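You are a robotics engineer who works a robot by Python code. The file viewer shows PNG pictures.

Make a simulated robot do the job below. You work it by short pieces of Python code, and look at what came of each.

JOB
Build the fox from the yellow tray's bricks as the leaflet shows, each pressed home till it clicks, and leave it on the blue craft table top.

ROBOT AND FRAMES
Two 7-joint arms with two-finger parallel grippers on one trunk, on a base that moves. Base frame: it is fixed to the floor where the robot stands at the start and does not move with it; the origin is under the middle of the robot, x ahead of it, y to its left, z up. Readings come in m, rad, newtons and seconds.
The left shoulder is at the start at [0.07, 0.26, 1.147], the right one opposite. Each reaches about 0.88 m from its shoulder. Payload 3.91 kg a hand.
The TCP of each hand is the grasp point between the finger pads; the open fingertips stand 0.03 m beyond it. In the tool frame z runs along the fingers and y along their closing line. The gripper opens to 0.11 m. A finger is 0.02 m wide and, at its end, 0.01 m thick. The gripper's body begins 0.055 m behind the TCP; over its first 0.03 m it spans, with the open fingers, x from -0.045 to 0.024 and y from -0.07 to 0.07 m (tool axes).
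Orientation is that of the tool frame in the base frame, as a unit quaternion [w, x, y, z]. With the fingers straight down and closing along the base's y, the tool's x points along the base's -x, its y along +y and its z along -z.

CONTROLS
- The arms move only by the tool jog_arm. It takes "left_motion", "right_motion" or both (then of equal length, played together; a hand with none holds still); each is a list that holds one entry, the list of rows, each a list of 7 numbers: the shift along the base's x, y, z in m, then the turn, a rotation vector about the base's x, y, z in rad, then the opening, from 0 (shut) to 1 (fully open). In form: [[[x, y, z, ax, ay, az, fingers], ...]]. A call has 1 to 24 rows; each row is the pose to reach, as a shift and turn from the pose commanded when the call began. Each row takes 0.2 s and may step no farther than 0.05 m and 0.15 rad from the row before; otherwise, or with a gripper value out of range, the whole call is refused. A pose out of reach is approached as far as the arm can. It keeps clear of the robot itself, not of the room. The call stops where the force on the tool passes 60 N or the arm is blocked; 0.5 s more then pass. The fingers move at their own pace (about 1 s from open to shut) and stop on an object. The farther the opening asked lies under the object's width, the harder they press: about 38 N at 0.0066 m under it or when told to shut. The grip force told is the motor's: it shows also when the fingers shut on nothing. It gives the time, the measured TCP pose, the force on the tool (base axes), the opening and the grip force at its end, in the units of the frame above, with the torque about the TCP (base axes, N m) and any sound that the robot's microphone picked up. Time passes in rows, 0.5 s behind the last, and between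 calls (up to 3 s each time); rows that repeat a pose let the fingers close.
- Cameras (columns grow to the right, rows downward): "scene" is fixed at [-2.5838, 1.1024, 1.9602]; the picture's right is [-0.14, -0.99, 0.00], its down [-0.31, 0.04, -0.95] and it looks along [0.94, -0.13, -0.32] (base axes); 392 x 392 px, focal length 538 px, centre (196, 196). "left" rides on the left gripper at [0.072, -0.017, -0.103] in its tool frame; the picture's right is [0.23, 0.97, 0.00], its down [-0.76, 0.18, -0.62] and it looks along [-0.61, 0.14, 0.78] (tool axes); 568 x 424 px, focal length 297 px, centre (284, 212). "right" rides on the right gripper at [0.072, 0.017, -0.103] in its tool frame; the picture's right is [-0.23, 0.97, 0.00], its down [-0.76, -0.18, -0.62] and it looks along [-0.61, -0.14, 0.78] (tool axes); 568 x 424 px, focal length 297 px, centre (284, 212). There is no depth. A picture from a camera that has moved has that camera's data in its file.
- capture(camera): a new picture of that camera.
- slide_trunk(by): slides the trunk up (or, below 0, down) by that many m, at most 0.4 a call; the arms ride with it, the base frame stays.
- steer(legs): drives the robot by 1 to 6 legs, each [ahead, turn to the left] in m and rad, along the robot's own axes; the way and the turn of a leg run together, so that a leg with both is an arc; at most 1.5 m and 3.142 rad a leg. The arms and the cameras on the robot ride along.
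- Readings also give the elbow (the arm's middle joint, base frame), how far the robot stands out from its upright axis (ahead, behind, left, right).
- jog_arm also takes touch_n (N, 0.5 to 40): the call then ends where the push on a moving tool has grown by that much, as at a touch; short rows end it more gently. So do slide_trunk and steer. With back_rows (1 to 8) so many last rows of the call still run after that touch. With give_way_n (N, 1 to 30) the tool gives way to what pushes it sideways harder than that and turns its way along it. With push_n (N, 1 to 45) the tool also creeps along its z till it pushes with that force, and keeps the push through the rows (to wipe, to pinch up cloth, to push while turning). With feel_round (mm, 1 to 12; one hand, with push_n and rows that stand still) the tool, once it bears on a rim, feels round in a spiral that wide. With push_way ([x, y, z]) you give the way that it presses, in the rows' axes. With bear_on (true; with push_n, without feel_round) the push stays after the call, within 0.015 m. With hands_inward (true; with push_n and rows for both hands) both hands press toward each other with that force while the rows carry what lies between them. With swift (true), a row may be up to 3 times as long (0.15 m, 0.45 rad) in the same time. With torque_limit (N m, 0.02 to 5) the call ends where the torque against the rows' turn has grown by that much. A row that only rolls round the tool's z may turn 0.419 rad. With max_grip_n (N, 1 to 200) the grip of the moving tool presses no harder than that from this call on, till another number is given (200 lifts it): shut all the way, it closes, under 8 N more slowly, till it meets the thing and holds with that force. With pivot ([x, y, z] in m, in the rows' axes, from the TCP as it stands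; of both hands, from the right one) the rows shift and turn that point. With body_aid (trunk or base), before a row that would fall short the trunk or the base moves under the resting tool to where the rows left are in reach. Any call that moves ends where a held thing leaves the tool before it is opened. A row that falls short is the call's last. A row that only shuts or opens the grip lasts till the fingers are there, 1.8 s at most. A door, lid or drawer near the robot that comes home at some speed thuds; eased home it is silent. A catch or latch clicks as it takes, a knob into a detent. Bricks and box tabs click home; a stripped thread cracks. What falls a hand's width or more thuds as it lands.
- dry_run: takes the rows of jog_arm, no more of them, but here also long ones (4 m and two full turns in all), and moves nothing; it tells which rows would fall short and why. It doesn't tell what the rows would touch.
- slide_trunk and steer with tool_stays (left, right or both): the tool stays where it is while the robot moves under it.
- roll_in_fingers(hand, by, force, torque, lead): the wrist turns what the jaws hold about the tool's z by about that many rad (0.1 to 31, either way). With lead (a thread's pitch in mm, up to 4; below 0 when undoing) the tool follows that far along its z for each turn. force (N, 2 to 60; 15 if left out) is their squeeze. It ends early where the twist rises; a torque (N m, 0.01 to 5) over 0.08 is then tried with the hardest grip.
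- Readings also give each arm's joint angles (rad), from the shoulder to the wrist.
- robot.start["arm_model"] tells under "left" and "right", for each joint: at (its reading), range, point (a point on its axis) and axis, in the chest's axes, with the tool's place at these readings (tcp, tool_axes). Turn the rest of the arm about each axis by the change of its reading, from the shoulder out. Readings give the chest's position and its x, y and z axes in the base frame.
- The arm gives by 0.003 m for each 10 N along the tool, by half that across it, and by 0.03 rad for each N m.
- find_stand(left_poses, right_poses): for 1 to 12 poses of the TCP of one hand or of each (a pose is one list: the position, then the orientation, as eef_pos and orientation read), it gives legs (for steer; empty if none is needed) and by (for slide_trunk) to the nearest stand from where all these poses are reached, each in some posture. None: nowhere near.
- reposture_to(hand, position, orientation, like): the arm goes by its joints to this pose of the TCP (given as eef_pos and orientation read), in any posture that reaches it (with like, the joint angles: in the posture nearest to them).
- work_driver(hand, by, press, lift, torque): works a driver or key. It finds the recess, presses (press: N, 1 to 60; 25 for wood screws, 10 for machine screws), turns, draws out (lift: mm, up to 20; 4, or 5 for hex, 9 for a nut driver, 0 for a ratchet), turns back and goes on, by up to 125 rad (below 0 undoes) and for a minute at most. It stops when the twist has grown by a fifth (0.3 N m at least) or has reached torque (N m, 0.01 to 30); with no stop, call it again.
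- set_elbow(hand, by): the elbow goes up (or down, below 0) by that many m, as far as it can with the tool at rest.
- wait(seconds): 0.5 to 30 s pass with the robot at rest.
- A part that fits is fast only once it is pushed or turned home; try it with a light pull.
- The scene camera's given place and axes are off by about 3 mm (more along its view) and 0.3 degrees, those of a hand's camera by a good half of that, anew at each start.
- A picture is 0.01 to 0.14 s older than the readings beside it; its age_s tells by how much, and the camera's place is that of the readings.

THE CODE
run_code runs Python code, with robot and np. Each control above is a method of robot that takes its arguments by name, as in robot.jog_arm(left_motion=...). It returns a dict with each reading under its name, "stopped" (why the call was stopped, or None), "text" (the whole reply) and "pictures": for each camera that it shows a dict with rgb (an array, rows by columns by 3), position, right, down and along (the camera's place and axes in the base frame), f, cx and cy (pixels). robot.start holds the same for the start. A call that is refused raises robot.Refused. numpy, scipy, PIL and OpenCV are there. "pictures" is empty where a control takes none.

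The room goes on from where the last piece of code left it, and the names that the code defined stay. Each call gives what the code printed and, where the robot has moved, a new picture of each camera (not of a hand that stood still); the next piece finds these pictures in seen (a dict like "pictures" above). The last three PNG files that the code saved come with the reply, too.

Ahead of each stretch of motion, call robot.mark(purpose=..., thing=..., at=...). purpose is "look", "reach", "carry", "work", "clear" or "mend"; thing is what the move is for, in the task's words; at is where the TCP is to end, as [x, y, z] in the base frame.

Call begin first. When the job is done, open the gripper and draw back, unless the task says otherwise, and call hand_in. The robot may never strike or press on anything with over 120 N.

Request:
begin()

```text
The code runs in /workdir/runs/start0.
time: 0.0
left_eef_pos: [0.4052, 0.4873, 1.0436]
left_orientation: [0.0, 0.0, 1.0, 0.0]
left_ft_force: [-0.3, 0.2, 0.3]
left_wrist_torque: [0.01, 0.02, -0.01]
left_opening: 0.11
left_gripper_force: 0.0
left_joint angles: [-0.349, 2.185, 0.363, 2.007, -1.257, 0.49, 2.307]
left_elbow: [0.1758, 0.5613, 1.3503]
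right_eef_pos: [0.5209, 0.0829, 1.0376]
right_orientation: [0.0, 0.0, 1.0, -0.001]
right_ft_force: [-0.2, 0.4, -0.3]
right_wrist_torque: [0.02, -0.01, 0.01]
right_opening: 0.1099
right_gripper_force: 0.1
right_joint angles: [2.255, -0.319, -2.213, 1.288, -0.86, 0.848, -3.005]
right_elbow: [0.3556, -0.1181, 1.3566]
trunk travel left (down, up): [-0.657, 0.283]
robot x, y, heading: [0.0007, 0.0011, -0.0]
stands out: [0.568, 0.284, 0.647, 0.332]
chest position: [-0.0005, 0.0006, 1.1472]
chest axes: [[1.0, 0.0, -0.0002], [0.0, 1.0, -0.0003], [0.0002, 0.0003, 1.0]]
at 0 s; pictures: scene, right, left
```

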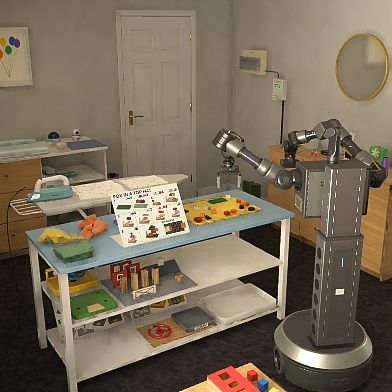

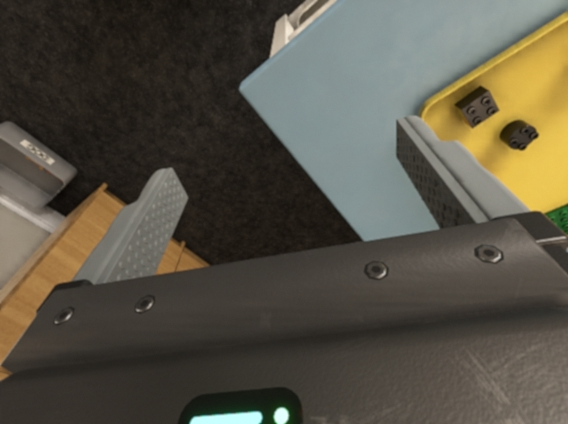

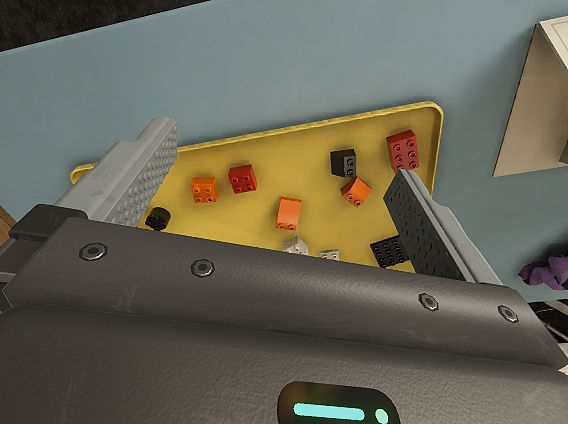

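```python
from PIL import Image
import cv2
print(robot.start.keys())
for k,p in robot.start['pictures'].items():
    print(k,{a:b for a,b in p.items() if a!='rgb'})
def save(rgb,name,box=None,s=3):
    im=Image.fromarray(np.asarray(rgb).astype(np.uint8))
    if box: im=im.crop(box)
    im=im.resize((int(im.width*s),int(im.height*s)),Image.LANCZOS); im.save(name)
P=robot.start['pictures']
save(P['scene']['rgb'],'a.png',(90,160,290,270),6)
save(P['scene']['rgb'],'b.png',None,3)
save(P['left']['rgb'],'c.png',None,2.5)
print(robot.start['arm_model'])
```

```text
dict_keys(['stopped', 'text', 'time', 'left_eef_pos', 'left_orientation', 'left_ft_force', 'left_wrist_torque', 'left_opening', 'left_gripper_force', 'left_joint angles', 'left_elbow', 'right_eef_pos', 'right_orientation', 'right_ft_force', 'right_wrist_torque', 'right_opening', 'right_gripper_force', 'right_joint angles', 'right_elbow', 'trunk travel left (down, up)', 'robot x, y, heading', 'stands out', 'chest position', 'chest axes', 'pictures', 'arm_model'])
scene {'position': array([-2.5838,  1.1024,  1.9602]), 'right': array([-0.1399, -0.9902,  0.    ]), 'down': array([-0.3125,  0.0442, -0.9489]), 'along': array([ 0.9396, -0.1328, -0.3156]), 'f': 538.5, 'cx': 196.0, 'cy': 196.0, 'age_s': 0.054}
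right {'position': array([0.4477, 0.0983, 1.1421]), 'right': array([ 2.260e-01,  9.742e-01, -5.000e-04]), 'down': array([ 0.7625, -0.1766,  0.6225]), 'along': array([ 0.6063, -0.141 , -0.7826]), 'f': 297.1, 'cx': 284.0, 'cy': 212.0, 'age_s': 0.045}
left {'position': array([0.3305, 0.469 , 1.1462]), 'right': array([-0.2294,  0.9733, -0.0011]), 'down': array([0.7612, 0.18  , 0.623 ]), 'along': array([ 0.6066,  0.1421, -0.7823]), 'f': 297.1, 'cx': 284.0, 'cy': 212.0, 'age_s': 0.04}
{'left': {'at': [-0.34959, 2.1855, 0.3625, 2.0073, -1.25664, 0.49009, 2.30733], 'range': [[-1.15192, 2.96706], [-0.40143, 2.56563], [-2.56563, 2.56563], [0.03491, 2.51327], [-1.46608, 1.46608], [-2.00713, 2.00713], [-3.00197, 3.00197]], 'point': [[0.0698, 0.1875, 0.0001], [0.0698, 0.2598, 0.0002], [0.0922, 0.3525, 0.0617], [0.1749, 0.5625, 0.2038], [0.3795, 0.4597, 0.1551], [0.404, 0.4867, 0.0868], [0.404, 0.4868, 0.0318]], 'axis': [[0.0, -1.0, -0.0003], [0.9396, 0.0001, -0.3424], [-0.1975, -0.8168, -0.5421], [0.0717, 0.5395, -0.8389], [-0.5923, -0.6537, -0.471], [-0.7411, 0.6714, 0.0001], [-0.0002, -0.0004, 1.0]], 'slides': [False, False, False, False, False, False, False], 'tcp': [0.404, 0.4868, -0.1032], 'tool_axes': [[-1.0, -0.0006, -0.0002], [-0.0006, 1.0, 0.0004], [0.0002, 0.0004, -1.0]]}, 'right': {'at': [2.25566, -0.32027, -2.21343, 1.2877, -0.8601, 0.8491, -3.00493], 'range': [[-1.15192, 2.96706], [-0.40143, 2.56563], [-2.56563, 2.56563], [0.03491, 2.51327], [-1.46608, 1.46608], [-2.00713, 2.00713], [-3.00197, 3.00197]], 'point': [[0.0698, -0.1881, 0.0], [0.0698, -0.2605, 0.0], [0.1533, -0.2248, 0.0682], [0.3537, -0.1179, 0.2079], [0.4626, 0.0747, 0.1313], [0.5203, 0.0826, 0.0801], [0.5203, 0.0826, 0.0251]], 'axis': [[0.0, -1.0, -0.0003], [0.6327, 0.0002, -0.7744], [0.735, 0.3146, 0.6006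], [-0.6526, 0.5686, 0.5008], [0.6544, 0.0898, 0.7508], [-0.1362, 0.9907, 0.0003], [0.0002, 0.0003, -1.0]], 'slides': [False, False, False, False, False, False, False], 'tcp': [0.5203, 0.0827, -0.1099], 'tool_axes': [[-1.0, -0.0001, -0.0002], [-0.0001, 1.0, 0.0003], [0.0002, 0.0003, -1.0]]}}
at 0 s; pictures: a.png, b.png, c.png
```

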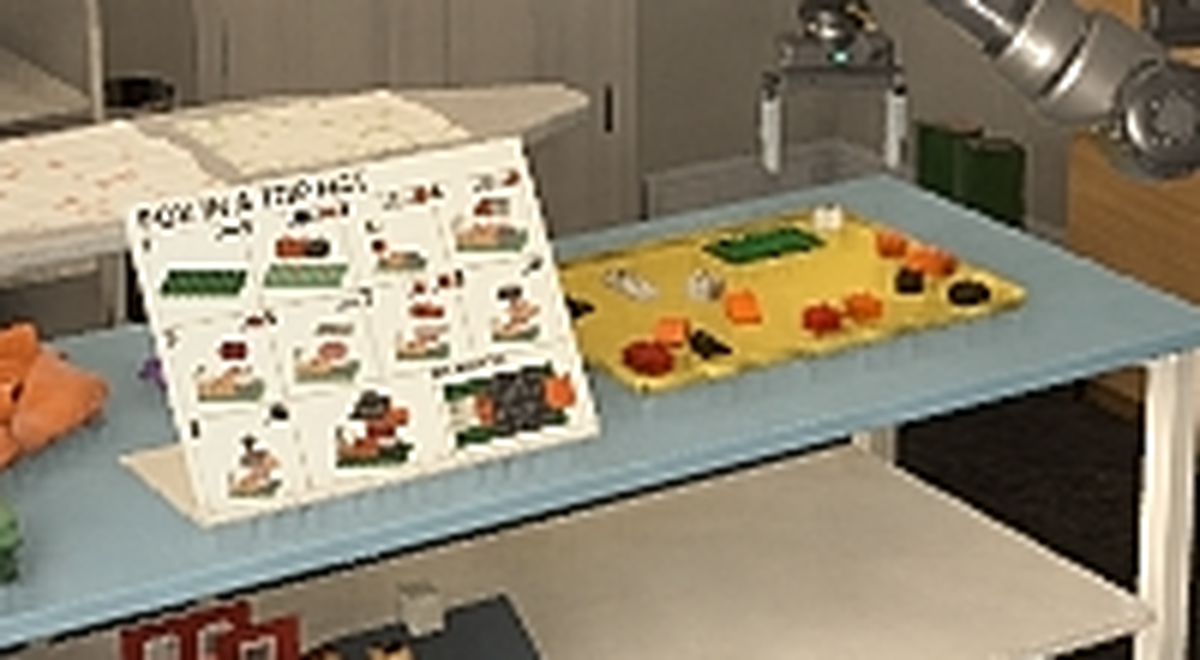

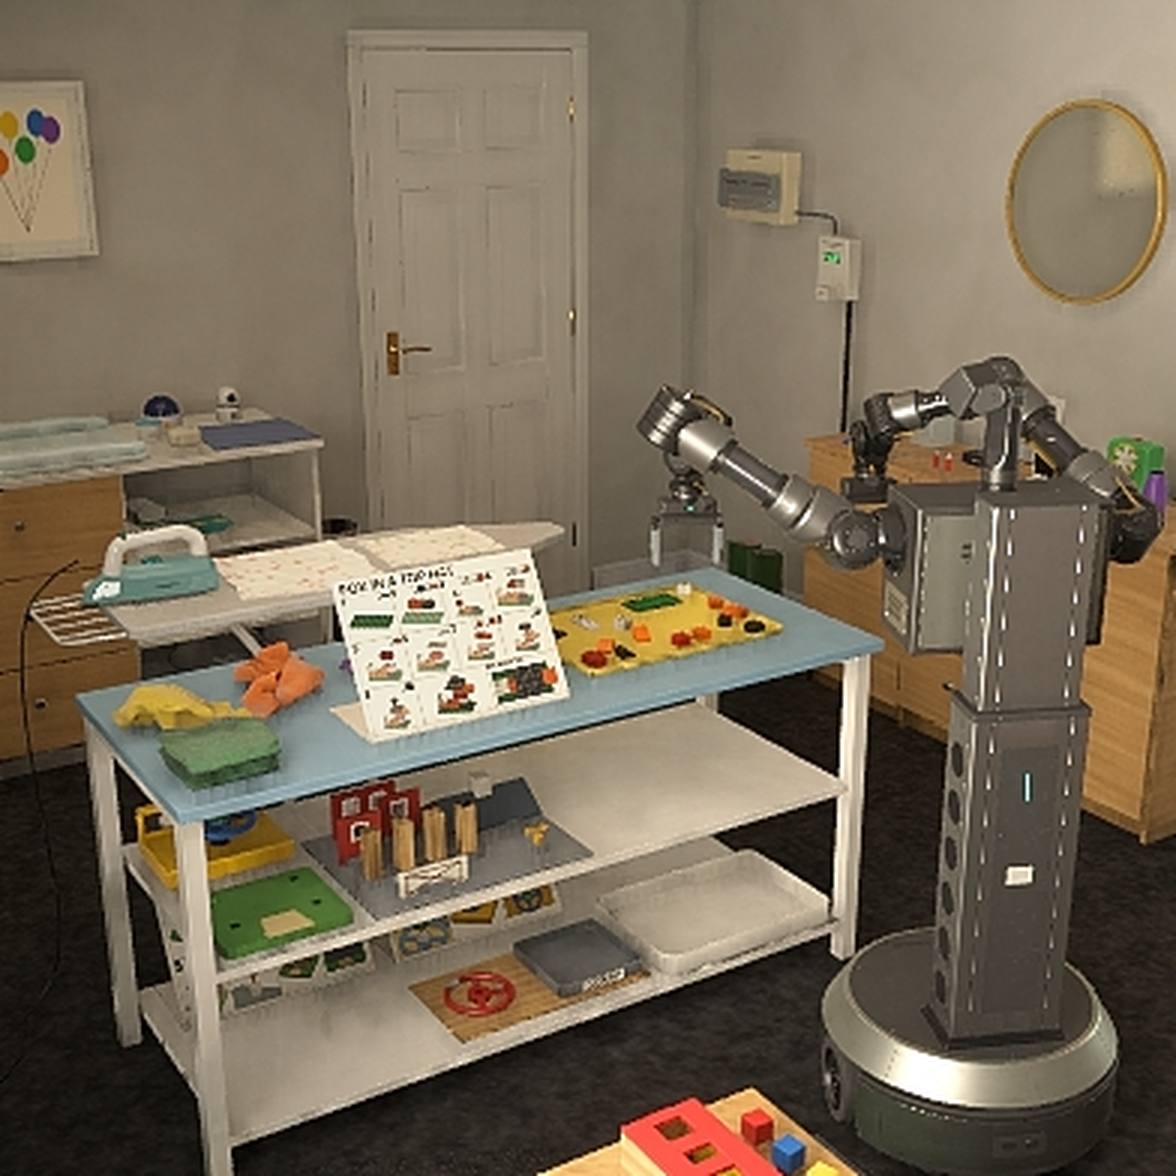

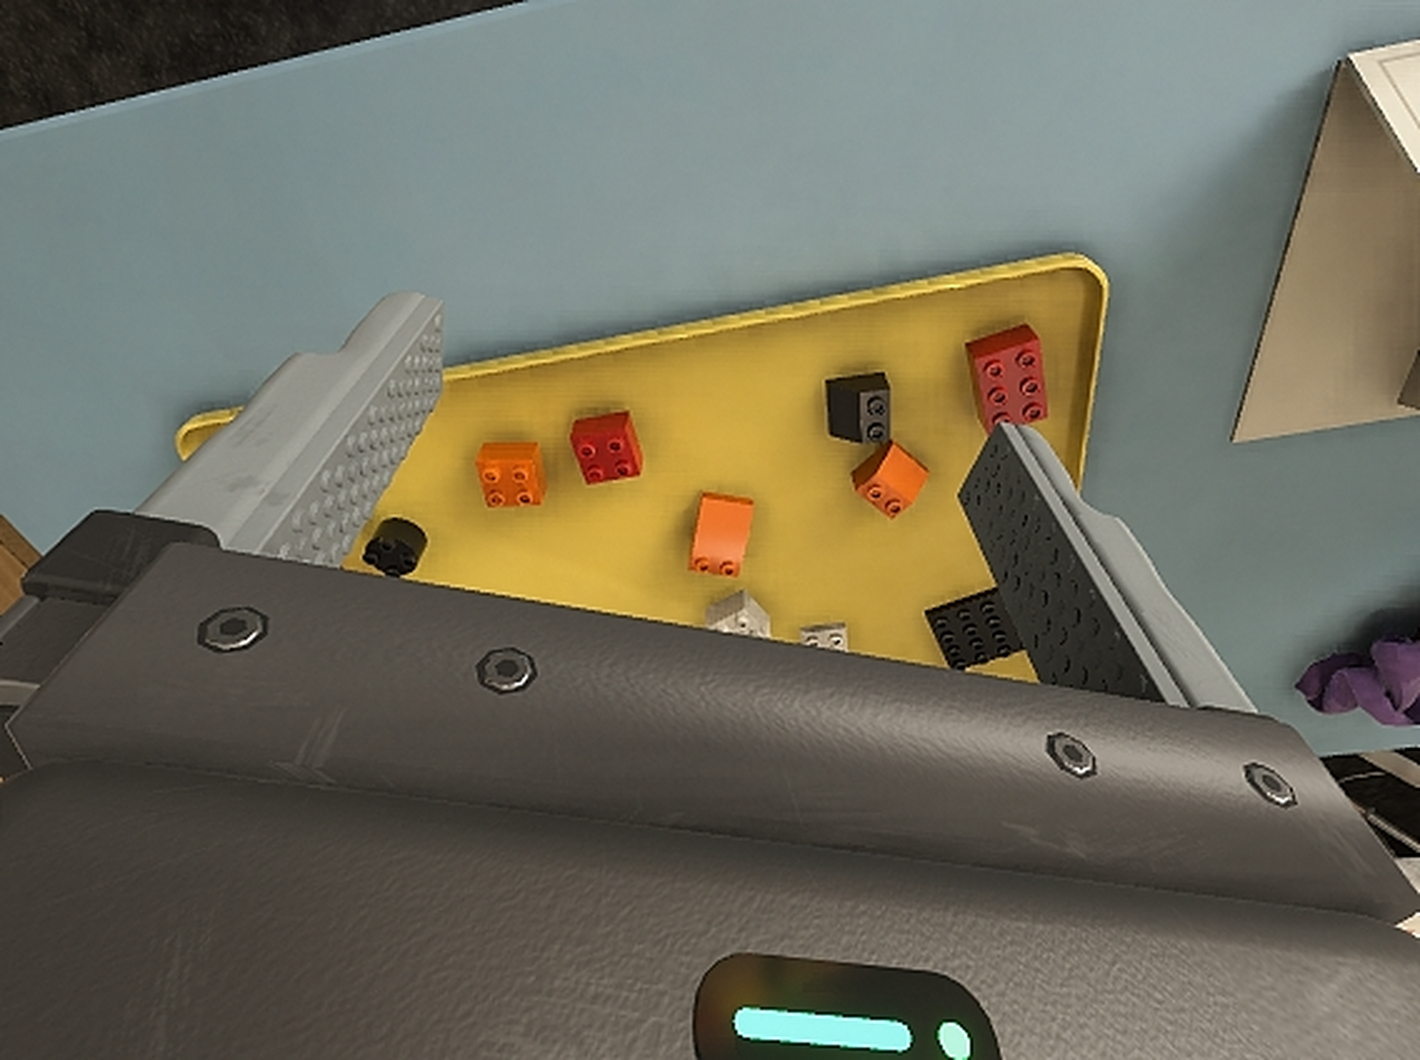

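```python
from scipy.spatial.transform import Rotation as Rot
np.set_printoptions(precision=4,suppress=True,linewidth=160)
def ray(p,u,v):
    d=p['along']+(u-p['cx'])/p['f']*p['right']+(v-p['cy'])/p['f']*p['down']
    return np.array(p['position']),d/np.linalg.norm(d)
def onz(p,u,v,z):
    o,d=ray(p,u,v); return o+d*(z-o[2])/d[2]
def proj(p,X):
    X=np.asarray(X,float)-p['position']
    z=X@p['along']
    return np.stack([p['cx']+p['f']*(X@p['right'])/z,p['cy']+p['f']*(X@p['down'])/z],-1)
def tri(obs):
    A=np.zeros((3,3));b=np.zeros(3)
    for p,u,v in obs:
        o,d=ray(p,u,v);M=np.eye(3)-np.outer(d,d);A+=M;b+=M@o
    X=np.linalg.solve(A,b)
    return X,[proj(p,X)-[u,v] for p,u,v in obs]
S,L0,R0=P['scene'],P['left'],P['right']
print('corner',tri([(S,884/3,643/3),(R0,240,88)]))
print('round',tri([(L0,390/2.5,553/2.5),(R0,523,138)]))
print('tray c',tri([(L0,1100/2.5,260/2.5),(S,90+642/6,160+388/6)]))
print('leaf c',tri([(L0,1342/2.5,60/2.5),(S,90+600/6,160+436/6)]))
for z in (0.75,0.78):
  print(z)
  for n,(u,v) in dict(nr=(884/3,643/3),fr=(716/3,569/3),nl=(180/3,815/3),fl=(76/3,697/3),lf1=(90+600/6,160+436/6),lf2=(90+208/6,160+526/6),lfb=(90+120/6,160+458/6),plate=(90+765/6,160+245/6)).items():
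    print(n,onz(S,u,v,z))
save(R0['rgb'],'c.png',None,2.5)
```

```text
corner (array([0.542 , 0.0201, 0.7564]), [array([ 0.0449, -0.0194]), array([ 0.1247, -0.0074])])
round (array([0.6626, 0.3462, 0.8016]), [array([0.0731, 1.2795]), array([-0.6505, -1.4585])])
tray c (array([0.4048, 0.6781, 0.7776]), [array([-3.089 , -2.7843]), array([-0.664 , -0.4861])])
leaf c (array([0.3061, 0.7347, 0.7702]), [array([-4.875 , -4.0342]), array([-0.8977, -0.6787])])
0.75
nr [0.5585 0.0146 0.75  ]
fr [1.1218 0.2606 0.75  ]
nl [-0.074   1.4353  0.75  ]
fl [0.4857 1.689  0.75  ]
lf1 [0.3442 0.7244 0.75  ]
lf2 [0.1784 1.1102 0.75  ]
lfb [0.3536 1.1921 0.75  ]
plate [0.8932 0.4604 0.75  ]
0.78
nr [0.4806 0.0415 0.78  ]
fr [1.03   0.2814 0.78  ]
nl [-0.1362  1.427   0.78  ]
fl [0.4096 1.6745 0.78  ]
lf1 [0.2716 0.7338 0.78  ]
lf2 [0.11 1.11 0.78]
lfb [0.2808 1.1898 0.78  ]
plate [0.807  0.4763 0.78  ]
at 0 s; pictures: c.png
```

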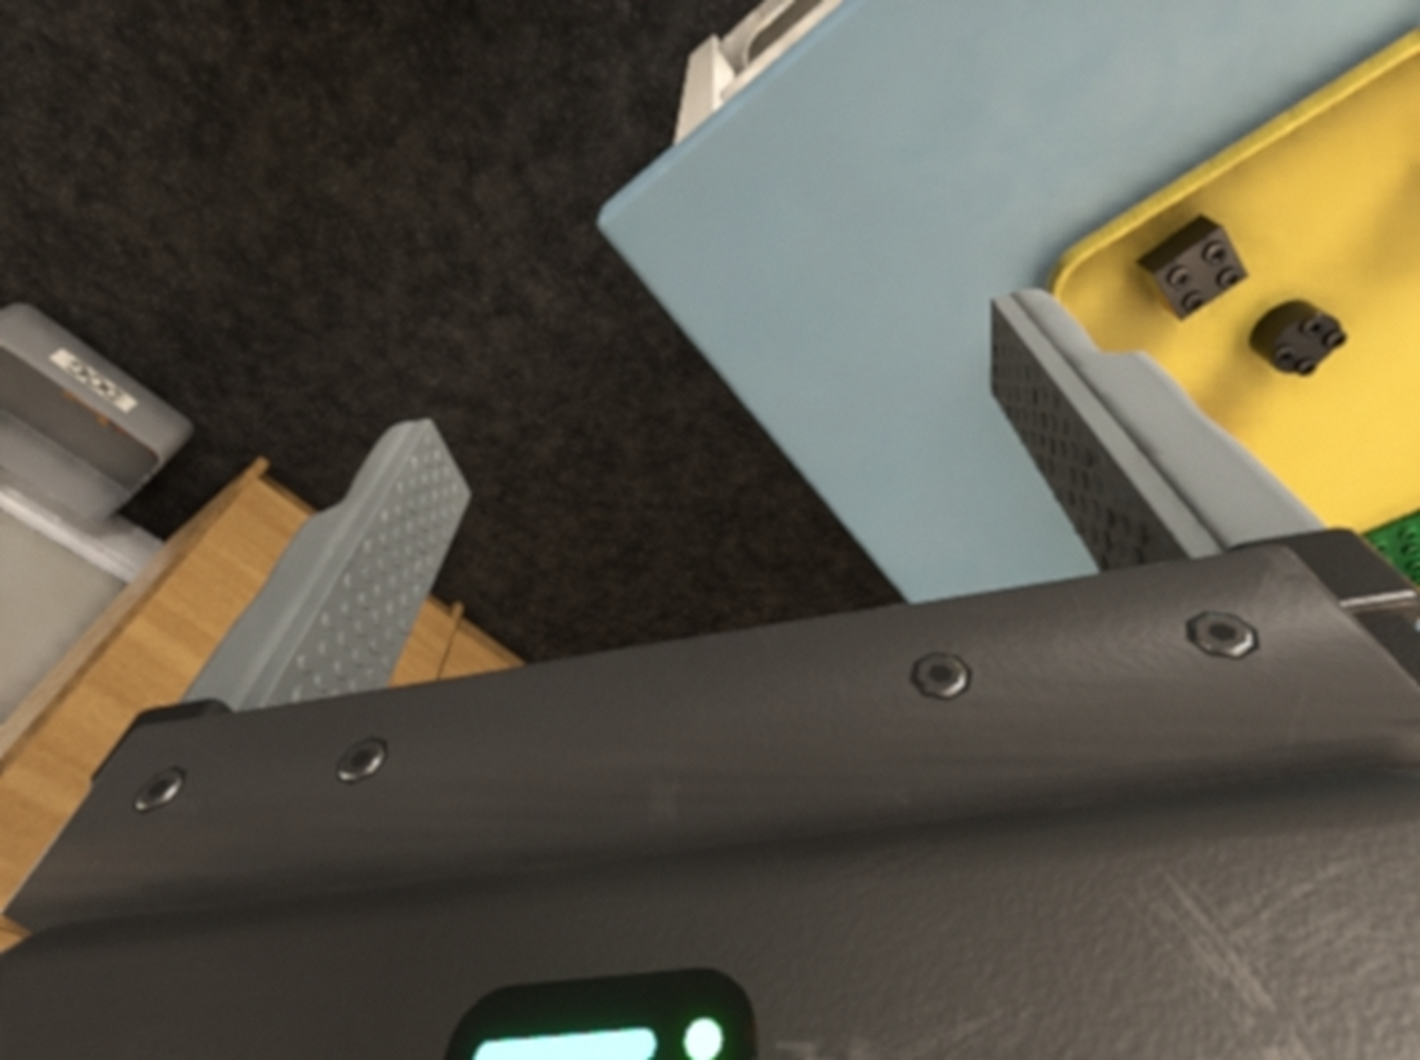

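```python
from scipy.optimize import least_squares
from scipy.spatial.transform import Slerp
th=np.radians(24); N=np.array([np.cos(th),np.sin(th),0]); U=np.array([-np.sin(th),np.cos(th),0]); Z=np.array([0,0,1.])
px=np.array([(600,436),(208,526),(125,210),(521,138)])/6+[90,160]
def lf(x):
    c=np.array([x[0],x[1],0.765]);n=np.array([np.cos(x[2]),np.sin(x[2]),0]);u=np.cross(Z,n);up=Z*np.cos(x[3])+n*np.sin(x[3])
    return np.array([c-u*x[4]/2,c+u*x[4]/2,c+u*x[4]/2+up*x[5],c-u*x[4]/2+up*x[5]])
r=least_squares(lambda x:(proj(S,lf(x))-px).ravel(),[.22,.92,th,.4,.42,.3]);print(r.x,r.fun,np.degrees(r.x[2:4]));LF=lf(r.x);print(LF); lfx=r.x
def Rq(q): return Rot.from_quat([q[1],q[2],q[3],q[0]])
def qR(R): q=R.as_quat(); return [q[3],q[0],q[1],q[2]]
last=robot.start
cmd={h:(np.array(last[h+'_eef_pos']),Rq(last[h+'_orientation']),1.0) for h in('left','right')}
RD=Rq([0,0,1,0])
def down(yawdeg): return Rot.from_euler('z',yawdeg,degrees=True)*RD
CAM={'left':dict(p=np.array([.072,-.017,-.103]),M=np.array([[.23,.97,0],[-.76,.18,-.62],[-.61,.14,.78]])),
     'right':dict(p=np.array([.072,.017,-.103]),M=np.array([[-.23,.97,0],[-.76,-.18,-.62],[-.61,-.14,.78]]))}
for h in CAM:
    R=Rq(last[h+'_orientation']);p=P[h]
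    print(h,R.inv().apply(p['position']-last[h+'_eef_pos']),R.inv().apply(np.array([p['right'],p['down'],p['along']])))
print(repr(last['left_eef_pos']),repr(last['left_orientation']))
```

```text
[0.2261 0.9196 0.4143 0.5251 0.4183 0.3026] [ 0.1261 -0.1762 -0.1613  0.173   0.1735 -0.1592 -0.1383  0.1612] [23.7372 30.087 ]
[[0.3103 0.7282 0.765 ]
 [0.1419 1.1111 0.765 ]
 [0.2807 1.1722 1.0268]
 [0.4491 0.7892 1.0268]]
left [ 0.0747 -0.0183 -0.1026] [[ 0.2294  0.9733  0.0011]
 [-0.7612  0.18   -0.623 ]
 [-0.6066  0.1421  0.7823]]
right [ 0.0732  0.0152 -0.1045] [[-0.226   0.9742 -0.0014]
 [-0.7625 -0.1778 -0.6221]
 [-0.6063 -0.1394  0.7829]]
[0.4052, 0.4873, 1.0436] [0.0, 0.0, 1.0, 0.0]
at 0 s; pictures: none, as the robot has not moved
```

```python
for h in CAM:
    R=Rq(last[h+'_orientation']);p=P[h]
    CAM[h]['p']=R.inv().apply(p['position']-last[h+'_eef_pos']);CAM[h]['M']=R.inv().apply(np.array([p['right'],p['down'],p['along']]))
def vcam(h,pos,R):
    M=R.apply(CAM[h]['M']);return dict(position=pos+R.apply(CAM[h]['p']),right=M[0],down=M[1],along=M[2],f=297.1,cx=284.,cy=212.)
def path(h,wps,v=0.04,w=0.13,start=None):
    """wps: (pos,R,open[,v]) ; returns absolute poses"""
    p0,R0_,g0=start or cmd[h];out=[]
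    for wp in wps:
        p1=p0 if wp[0] is None else np.array(wp[0],float);R1=R0_ if wp[1] is None else wp[1];g1=g0 if wp[2] is None else wp[2]
        vv=wp[3] if len(wp)>3 else v
        rv=(R1*R0_.inv()).as_rotvec()
        n=max(1,int(np.ceil(max(np.linalg.norm(p1-p0)/vv,np.linalg.norm(rv)/w)-1e-9)))
        for i in range(1,n+1):
            t=i/n;out.append((p0+(p1-p0)*t,Rot.from_rotvec(rv*t)*R0_,g1))
        p0,R0_,g0=p1,R1,g1
    return out
def rows(h,ps):
    p0,R0_,_=cmd[h]
    return [[*map(float,p-p0),*map(float,(R*R0_.inv()).as_rotvec()),float(g)] for p,R,g in ps]
def brief(r,hs=('left',)):
    for h in hs:
        print(h,'pos',r[h+'_eef_pos'],'q',r[h+'_orientation'],'F',r[h+'_ft_force'],'T',r[h+'_wrist_torque'],'open',r[h+'_opening'],r[h+'_gripper_force'],'J',r[h+'_joint angles'])
    print('stopped:',r['stopped'],{k:v for k,v in r.items() if k not in robot.start})
def run(h,ps,quiet=False,**kw):
    global last
    while ps:
        ch,ps=ps[:24],ps[24:]
        r=robot.jog_arm(**{h+'_motion':[rows(h,ch)]},**kw);last=r
        if r['stopped'] or 'push_n' in kw:
            cmd[h]=(np.array(r[h+'_eef_pos']),ch[-1][1] if (ch[-1][1]*Rq(r[h+'_orientation']).inv()).magnitude()<0.03 else Rq(r[h+'_orientation']),ch[-1][2])
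            if r['stopped']: break
        else: cmd[h]=ch[-1]
    if not quiet: brief(r,(h,))
    return r
def dry(h,ps):
    r=robot.dry_run(**{h+'_motion':[rows(h,ps[:24])]});print(r['text']);return r
def lookpose(h,target,d,dist,rightdir,pix=(284,110)):
    d=np.array(d,float);d/=np.linalg.norm(d);M=CAM[h]['M']
    rt=M[2]+(pix[0]-284)/297.1*M[0]+(pix[1]-212)/297.1*M[1];rt/=np.linalg.norm(rt)
    R,_=Rot.align_vectors([d,rightdir],[rt,M[0]],weights=[100,1])
    return np.array(target)-d*dist-R.apply(CAM[h]['p']),R
a=np.radians(36)
pl,Rl=lookpose('left',LF.mean(0),N*np.cos(a)-Z*np.sin(a),0.30,U,(284,120))
print(pl,Rl.as_matrix(),proj(vcam('left',pl,Rl),LF))
ln=-N*np.cos(lfx[3])+Z*np.sin(lfx[3])
ps=path('left',[((0.2,0.70,1.09),Slerp([0,1],Rot.concatenate([cmd['left'][1],Rl]))(0.5),1),(pl,Rl,1)])
print(len(ps),[round(float((p-LF[0])@ln),3) for p,_,_ in ps])
dry('left',ps)
```

```text
[0.1832 0.901  1.0274] [[-0.8419 -0.22    0.4927]
 [-0.1237  0.9675  0.2205]
 [-0.5252  0.1247 -0.8418]] [[ 41.7533 -63.439 ]
 [525.3855 -60.8466]
 [479.6332 268.1303]
 [ 86.6153 267.9075]]
14 [0.163, 0.177, 0.191, 0.205, 0.219, 0.232, 0.246, 0.26, 0.245, 0.23, 0.216, 0.201, 0.186, 0.171]
every row is in reach
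at 0 s; pictures: scene
```

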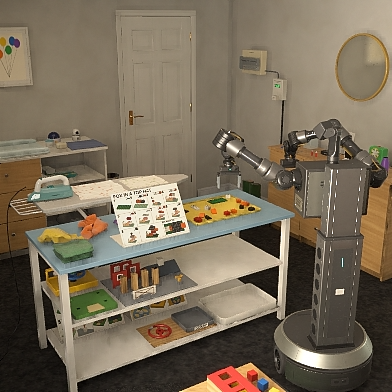

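```python
def lfp(a,b): # a from left(0) to right(1), b from top(0) to bottom(1)
    return LF[2]+(LF[3]-LF[2])*a+(LF[1]-LF[2])*b
a=np.radians(38)
pl,Rl=lookpose('left',lfp(.5,.36),N*np.cos(a)-Z*np.sin(a),0.27,U,(284,90))
print(pl,proj(vcam('left',pl,Rl),LF))
ps=path('left',[((0.27,0.70,1.07),Slerp([0,1],Rot.concatenate([cmd['left'][1],Rl]))(0.5),1),(pl,Rl,1)])
print([round(float((p-LF[0])@ln),3) for p,_,_ in ps])
robot.mark(purpose='look',thing='leaflet',at=list(map(float,pl)))
r=run('left',ps);print(r['text'])
def cap(h): return robot.capture(camera=h)['pictures'][h]
def rect(p,O,A,B,W,H):
    a,b=np.meshgrid((np.arange(W)+.5)/W,(np.arange(H)+.5)/H)
    X=O+a[...,None]*A+b[...,None]*B
    uv=proj(p,X).astype(np.float32)-0.5
    return cv2.remap(np.asarray(p['rgb']).astype(np.uint8),uv[...,0],uv[...,1],cv2.INTER_CUBIC)
V1=cap('left')
save(np.asarray(V1['rgb'])[::-1,::-1],'a.png',(0,150,568,424),3)
```

```text
[0.232  0.9227 1.0606] [[ -24.977  -217.8996]
 [ 591.534  -213.3044]
 [ 507.4232  215.4071]
 [  58.5831  214.9124]]
[0.156, 0.162, 0.169, 0.175, 0.182, 0.188, 0.195, 0.186, 0.177, 0.168, 0.159, 0.15, 0.142]
left pos [0.2299, 0.9237, 1.0611] q [0.289, -0.087, 0.948, 0.099] F [0.2, -0.1, 0.4] T [0.02, 0.01, -0.01] open 0.11 0.0 J [0.625, 1.995, -0.983, 0.941, -0.827, 0.661, 1.208]
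stopped: None {"left joints allow a turn about the tool's z of": [6.109, -2.443]}
time: 3.1
left_eef_pos: [0.2299, 0.9237, 1.0611]
left_orientation: [0.289, -0.087, 0.948, 0.099]
left_ft_force: [0.2, -0.1, 0.4]
left_wrist_torque: [0.02, 0.01, -0.01]
left_opening: 0.11
left_gripper_force: 0.0
left_joint angles: [0.625, 1.995, -0.983, 0.941, -0.827, 0.661, 1.208]
left_elbow: [0.0068, 0.6138, 1.2649]
right_eef_pos: [0.5204, 0.0836, 1.0353]
right_orientation: [0.0, 0.0, 1.0, -0.001]
right_ft_force: [0.4, -0.1, 0.5]
right_wrist_torque: [-0.01, 0.0, -0.02]
right_opening: 0.1099
right_gripper_force: 0.1
right_joint angles: [2.257, -0.321, -2.213, 1.286, -0.86, 0.85, -3.005]
right_elbow: [0.3556, -0.1181, 1.3566]
left joints allow a turn about the tool's z of: [6.109, -2.443]
trunk travel left (down, up): [-0.657, 0.283]
robot x, y, heading: [0.0007, 0.0011, -0.0]
stands out: [0.569, 0.284, 0.994, 0.331]
chest position: [0.0003, 0.0017, 1.1461]
chest axes: [[1.0, 0.0, -0.0006], [0.0, 1.0, -0.001], [0.0006, 0.001, 1.0]]
at 3 s; pictures: scene, left, a.png
```

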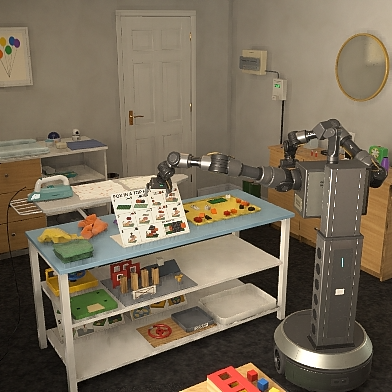

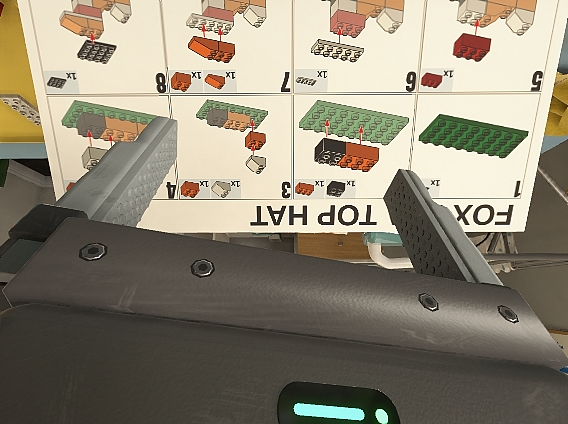

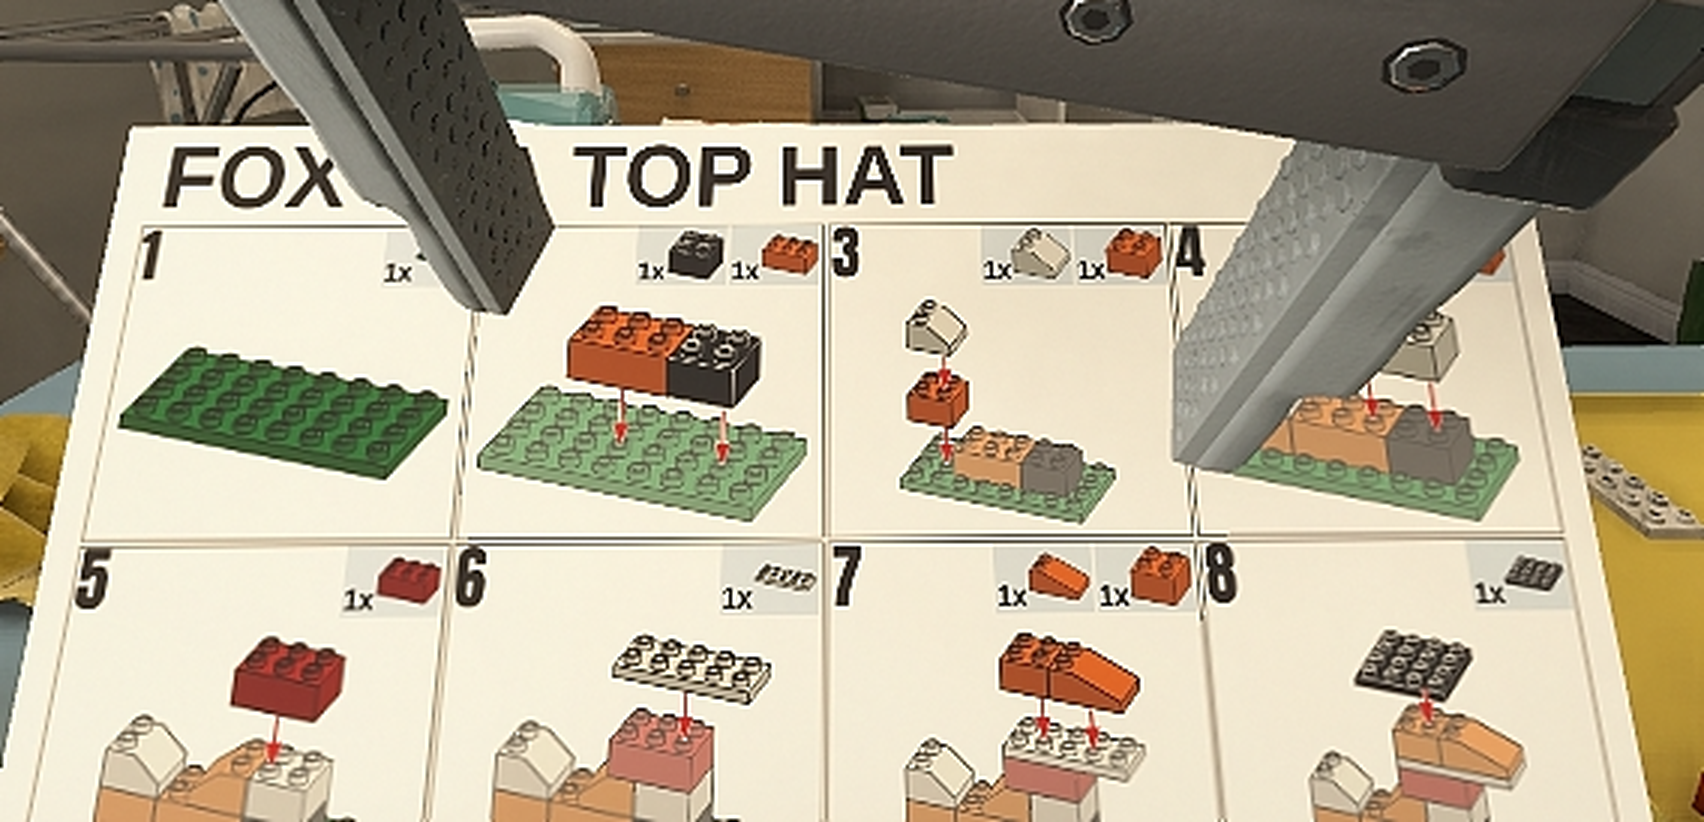

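```python
a=np.radians(46)
pl2,Rl2=lookpose('left',lfp(.5,.79),N*np.cos(a)-Z*np.sin(a),0.27,U,(284,90))
ps=path('left',[(pl2,Rl2,1)])
print(pl2,[round(float((p-LF[0])@ln),3) for p,_,_ in ps],proj(vcam('left',pl2,Rl2),LF))
robot.mark(purpose='look',thing='leaflet',at=list(map(float,pl2)))
r=run('left',ps);V2=cap('left')
save(np.asarray(V2['rgb'])[::-1,::-1],'a.png',(0,150,568,424),3)
a=np.radians(42)
pl3,Rl3=lookpose('left',lfp(.80,.42),N*np.cos(a)-Z*np.sin(a),0.235,U,(284,100))
ps=path('left',[(pl3,Rl3,1)])
print(pl3,[round(float((p-LF[0])@ln),3) for p,_,_ in ps])
robot.mark(purpose='look',thing='leaflet',at=list(map(float,pl3)))
r=run('left',ps);V3=cap('left')
save(np.asarray(V3['rgb'])[::-1,::-1],'b.png',(0,150,568,424),3)
```

```text
[0.1894 0.904  0.9593] [0.138, 0.135, 0.131] [[ 27.2298   7.9592]
 [539.3271  10.3125]
 [507.4768 357.0039]
 [ 57.9485 357.1308]]
left pos [0.1889, 0.9051, 0.9593] q [0.227, -0.089, 0.967, 0.078] F [-0.1, -0.3, 0.3] T [-0.02, -0.02, -0.03] open 0.11 0.0 J [0.887, 1.962, -1.333, 1.056, -0.803, 0.546, 1.18]
stopped: None {"left joints allow a turn about the tool's z of": [5.76, -2.269]}
[0.3051 0.8179 1.024 ] [0.124, 0.117, 0.11, 0.102]
left pos [0.3057, 0.8173, 1.0238] q [0.242, -0.093, 0.962, 0.085] F [0.2, 0.5, 0.1] T [-0.02, -0.02, 0.01] open 0.11 0.1 J [0.771, 1.983, -0.904, 1.443, -0.979, 0.258, 1.487]
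stopped: None {"left joints allow a turn about the tool's z of": [5.76, -1.745]}
at 6 s; pictures: scene, left, a.png, b.png
```

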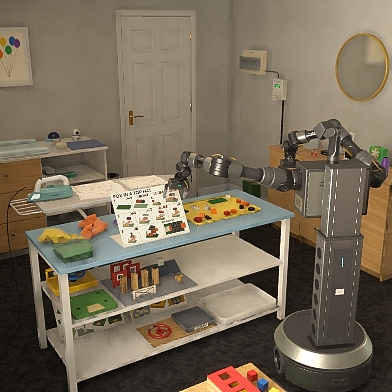

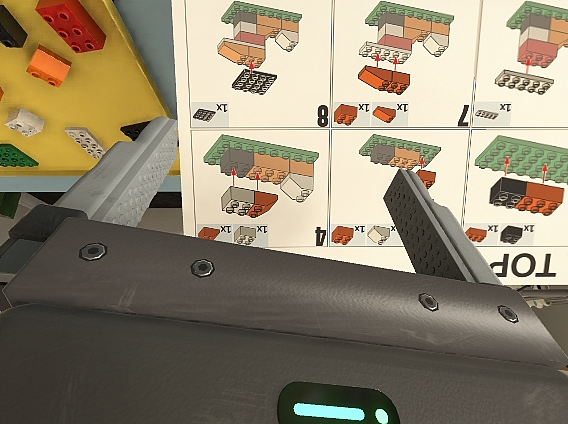

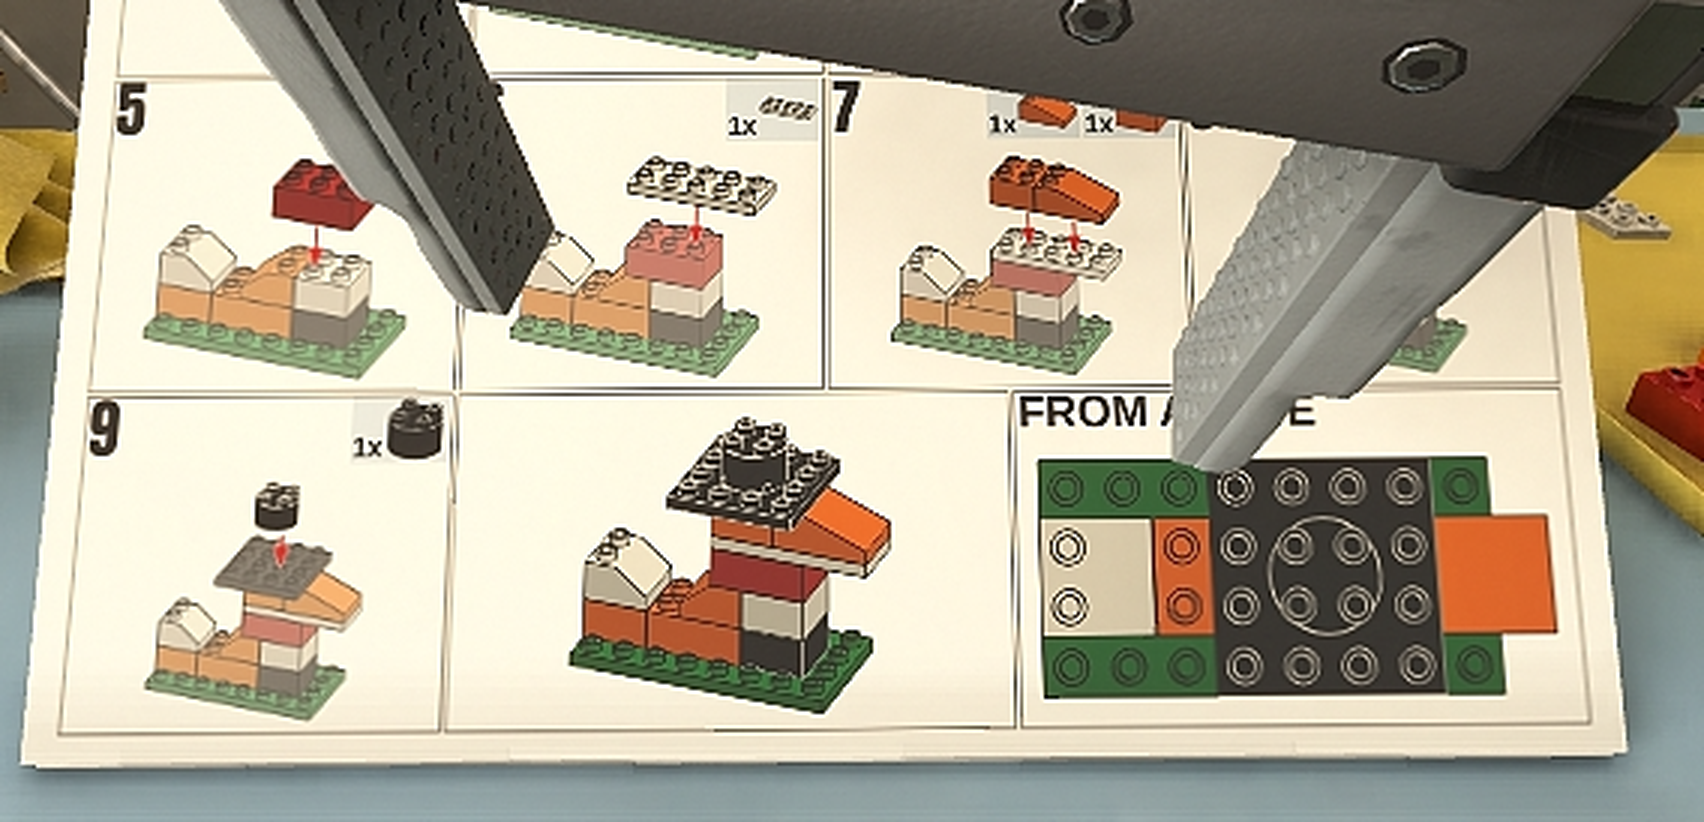

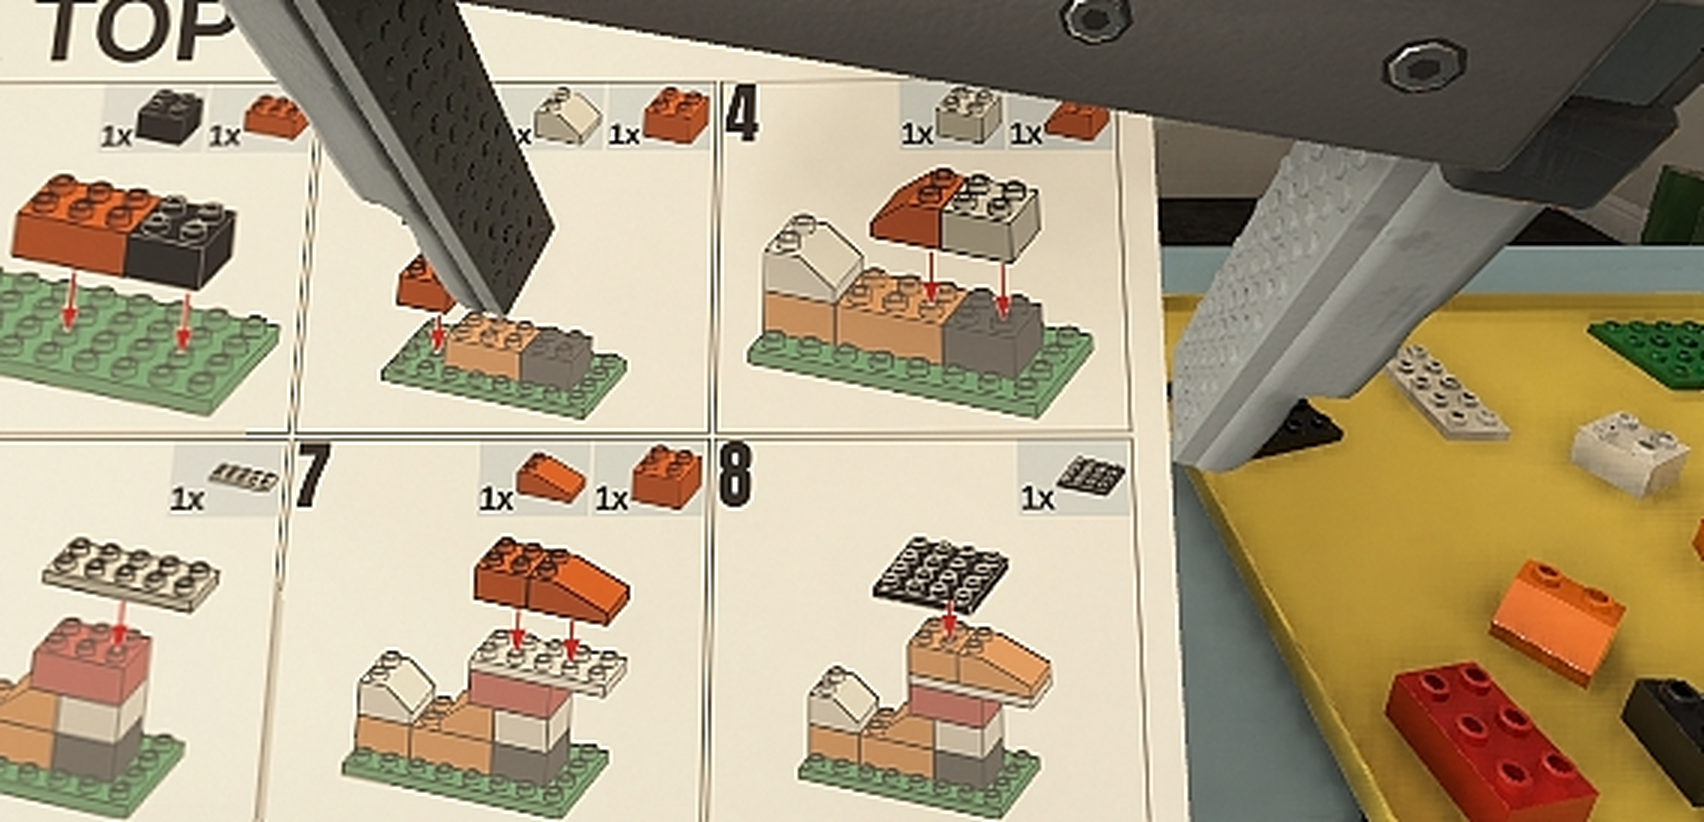

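```python
def nu(X): X=np.asarray(X);return np.array([X@N,X@U,X[2]])
def W(n,u,z): return n*N+u*U+z*Z
sc=dict(plate=(765,245),wfar=(828,217),o1=(891,243),o2=(930,262),rnd=(909,282),blk=(968,293),o22=(862,306),r22=(822,318),osl3=(743,306),w22=(706,286),wpl=(630,285),osl2=(672,330),bsl=(708,345),r23=(647,357))
for k,(a,b) in sc.items(): print(k,nu(onz(S,90+a/6,160+b/6,0.775)))
for k,(a,b) in dict(t1=(642,392),t2=(1028,297),t3=(830,206)).items(): print(k,nu(onz(S,90+a/6,160+b/6,0.772)))
# triangulate few studs of red 2x3 and others
def f3(x,y): return (568-x/3,424-(150+y/3))
save(L0['rgb'],'a.png',(260,100,450,280),7)
save(V3['rgb'],'b.png',(0,0,190,200),6)
```

```text
plate [0.943  0.0986 0.775 ]
wfar [ 0.9872 -0.0198  0.775 ]
o1 [ 0.873  -0.0264  0.775 ]
o2 [ 0.7971 -0.0244  0.775 ]
rnd [0.7559 0.0353 0.775 ]
blk [0.6933 0.0024 0.775 ]
o22 [0.7208 0.124  0.775 ]
r22 [0.713  0.1819 0.775 ]
osl3 [0.7885 0.2322 0.775 ]
w22 [0.8629 0.2309 0.775 ]
wpl [0.9097 0.2995 0.775 ]
osl2 [0.7668 0.3366 0.775 ]
bsl [0.7094 0.329  0.775 ]
r23 [0.7135 0.4012 0.775 ]
t1 [0.6398 0.4536 0.772 ]
t2 [ 0.6552 -0.0501  0.772 ]
t3 [ 1.0268 -0.0508  0.772 ]
at 6 s; pictures: a.png, b.png
```

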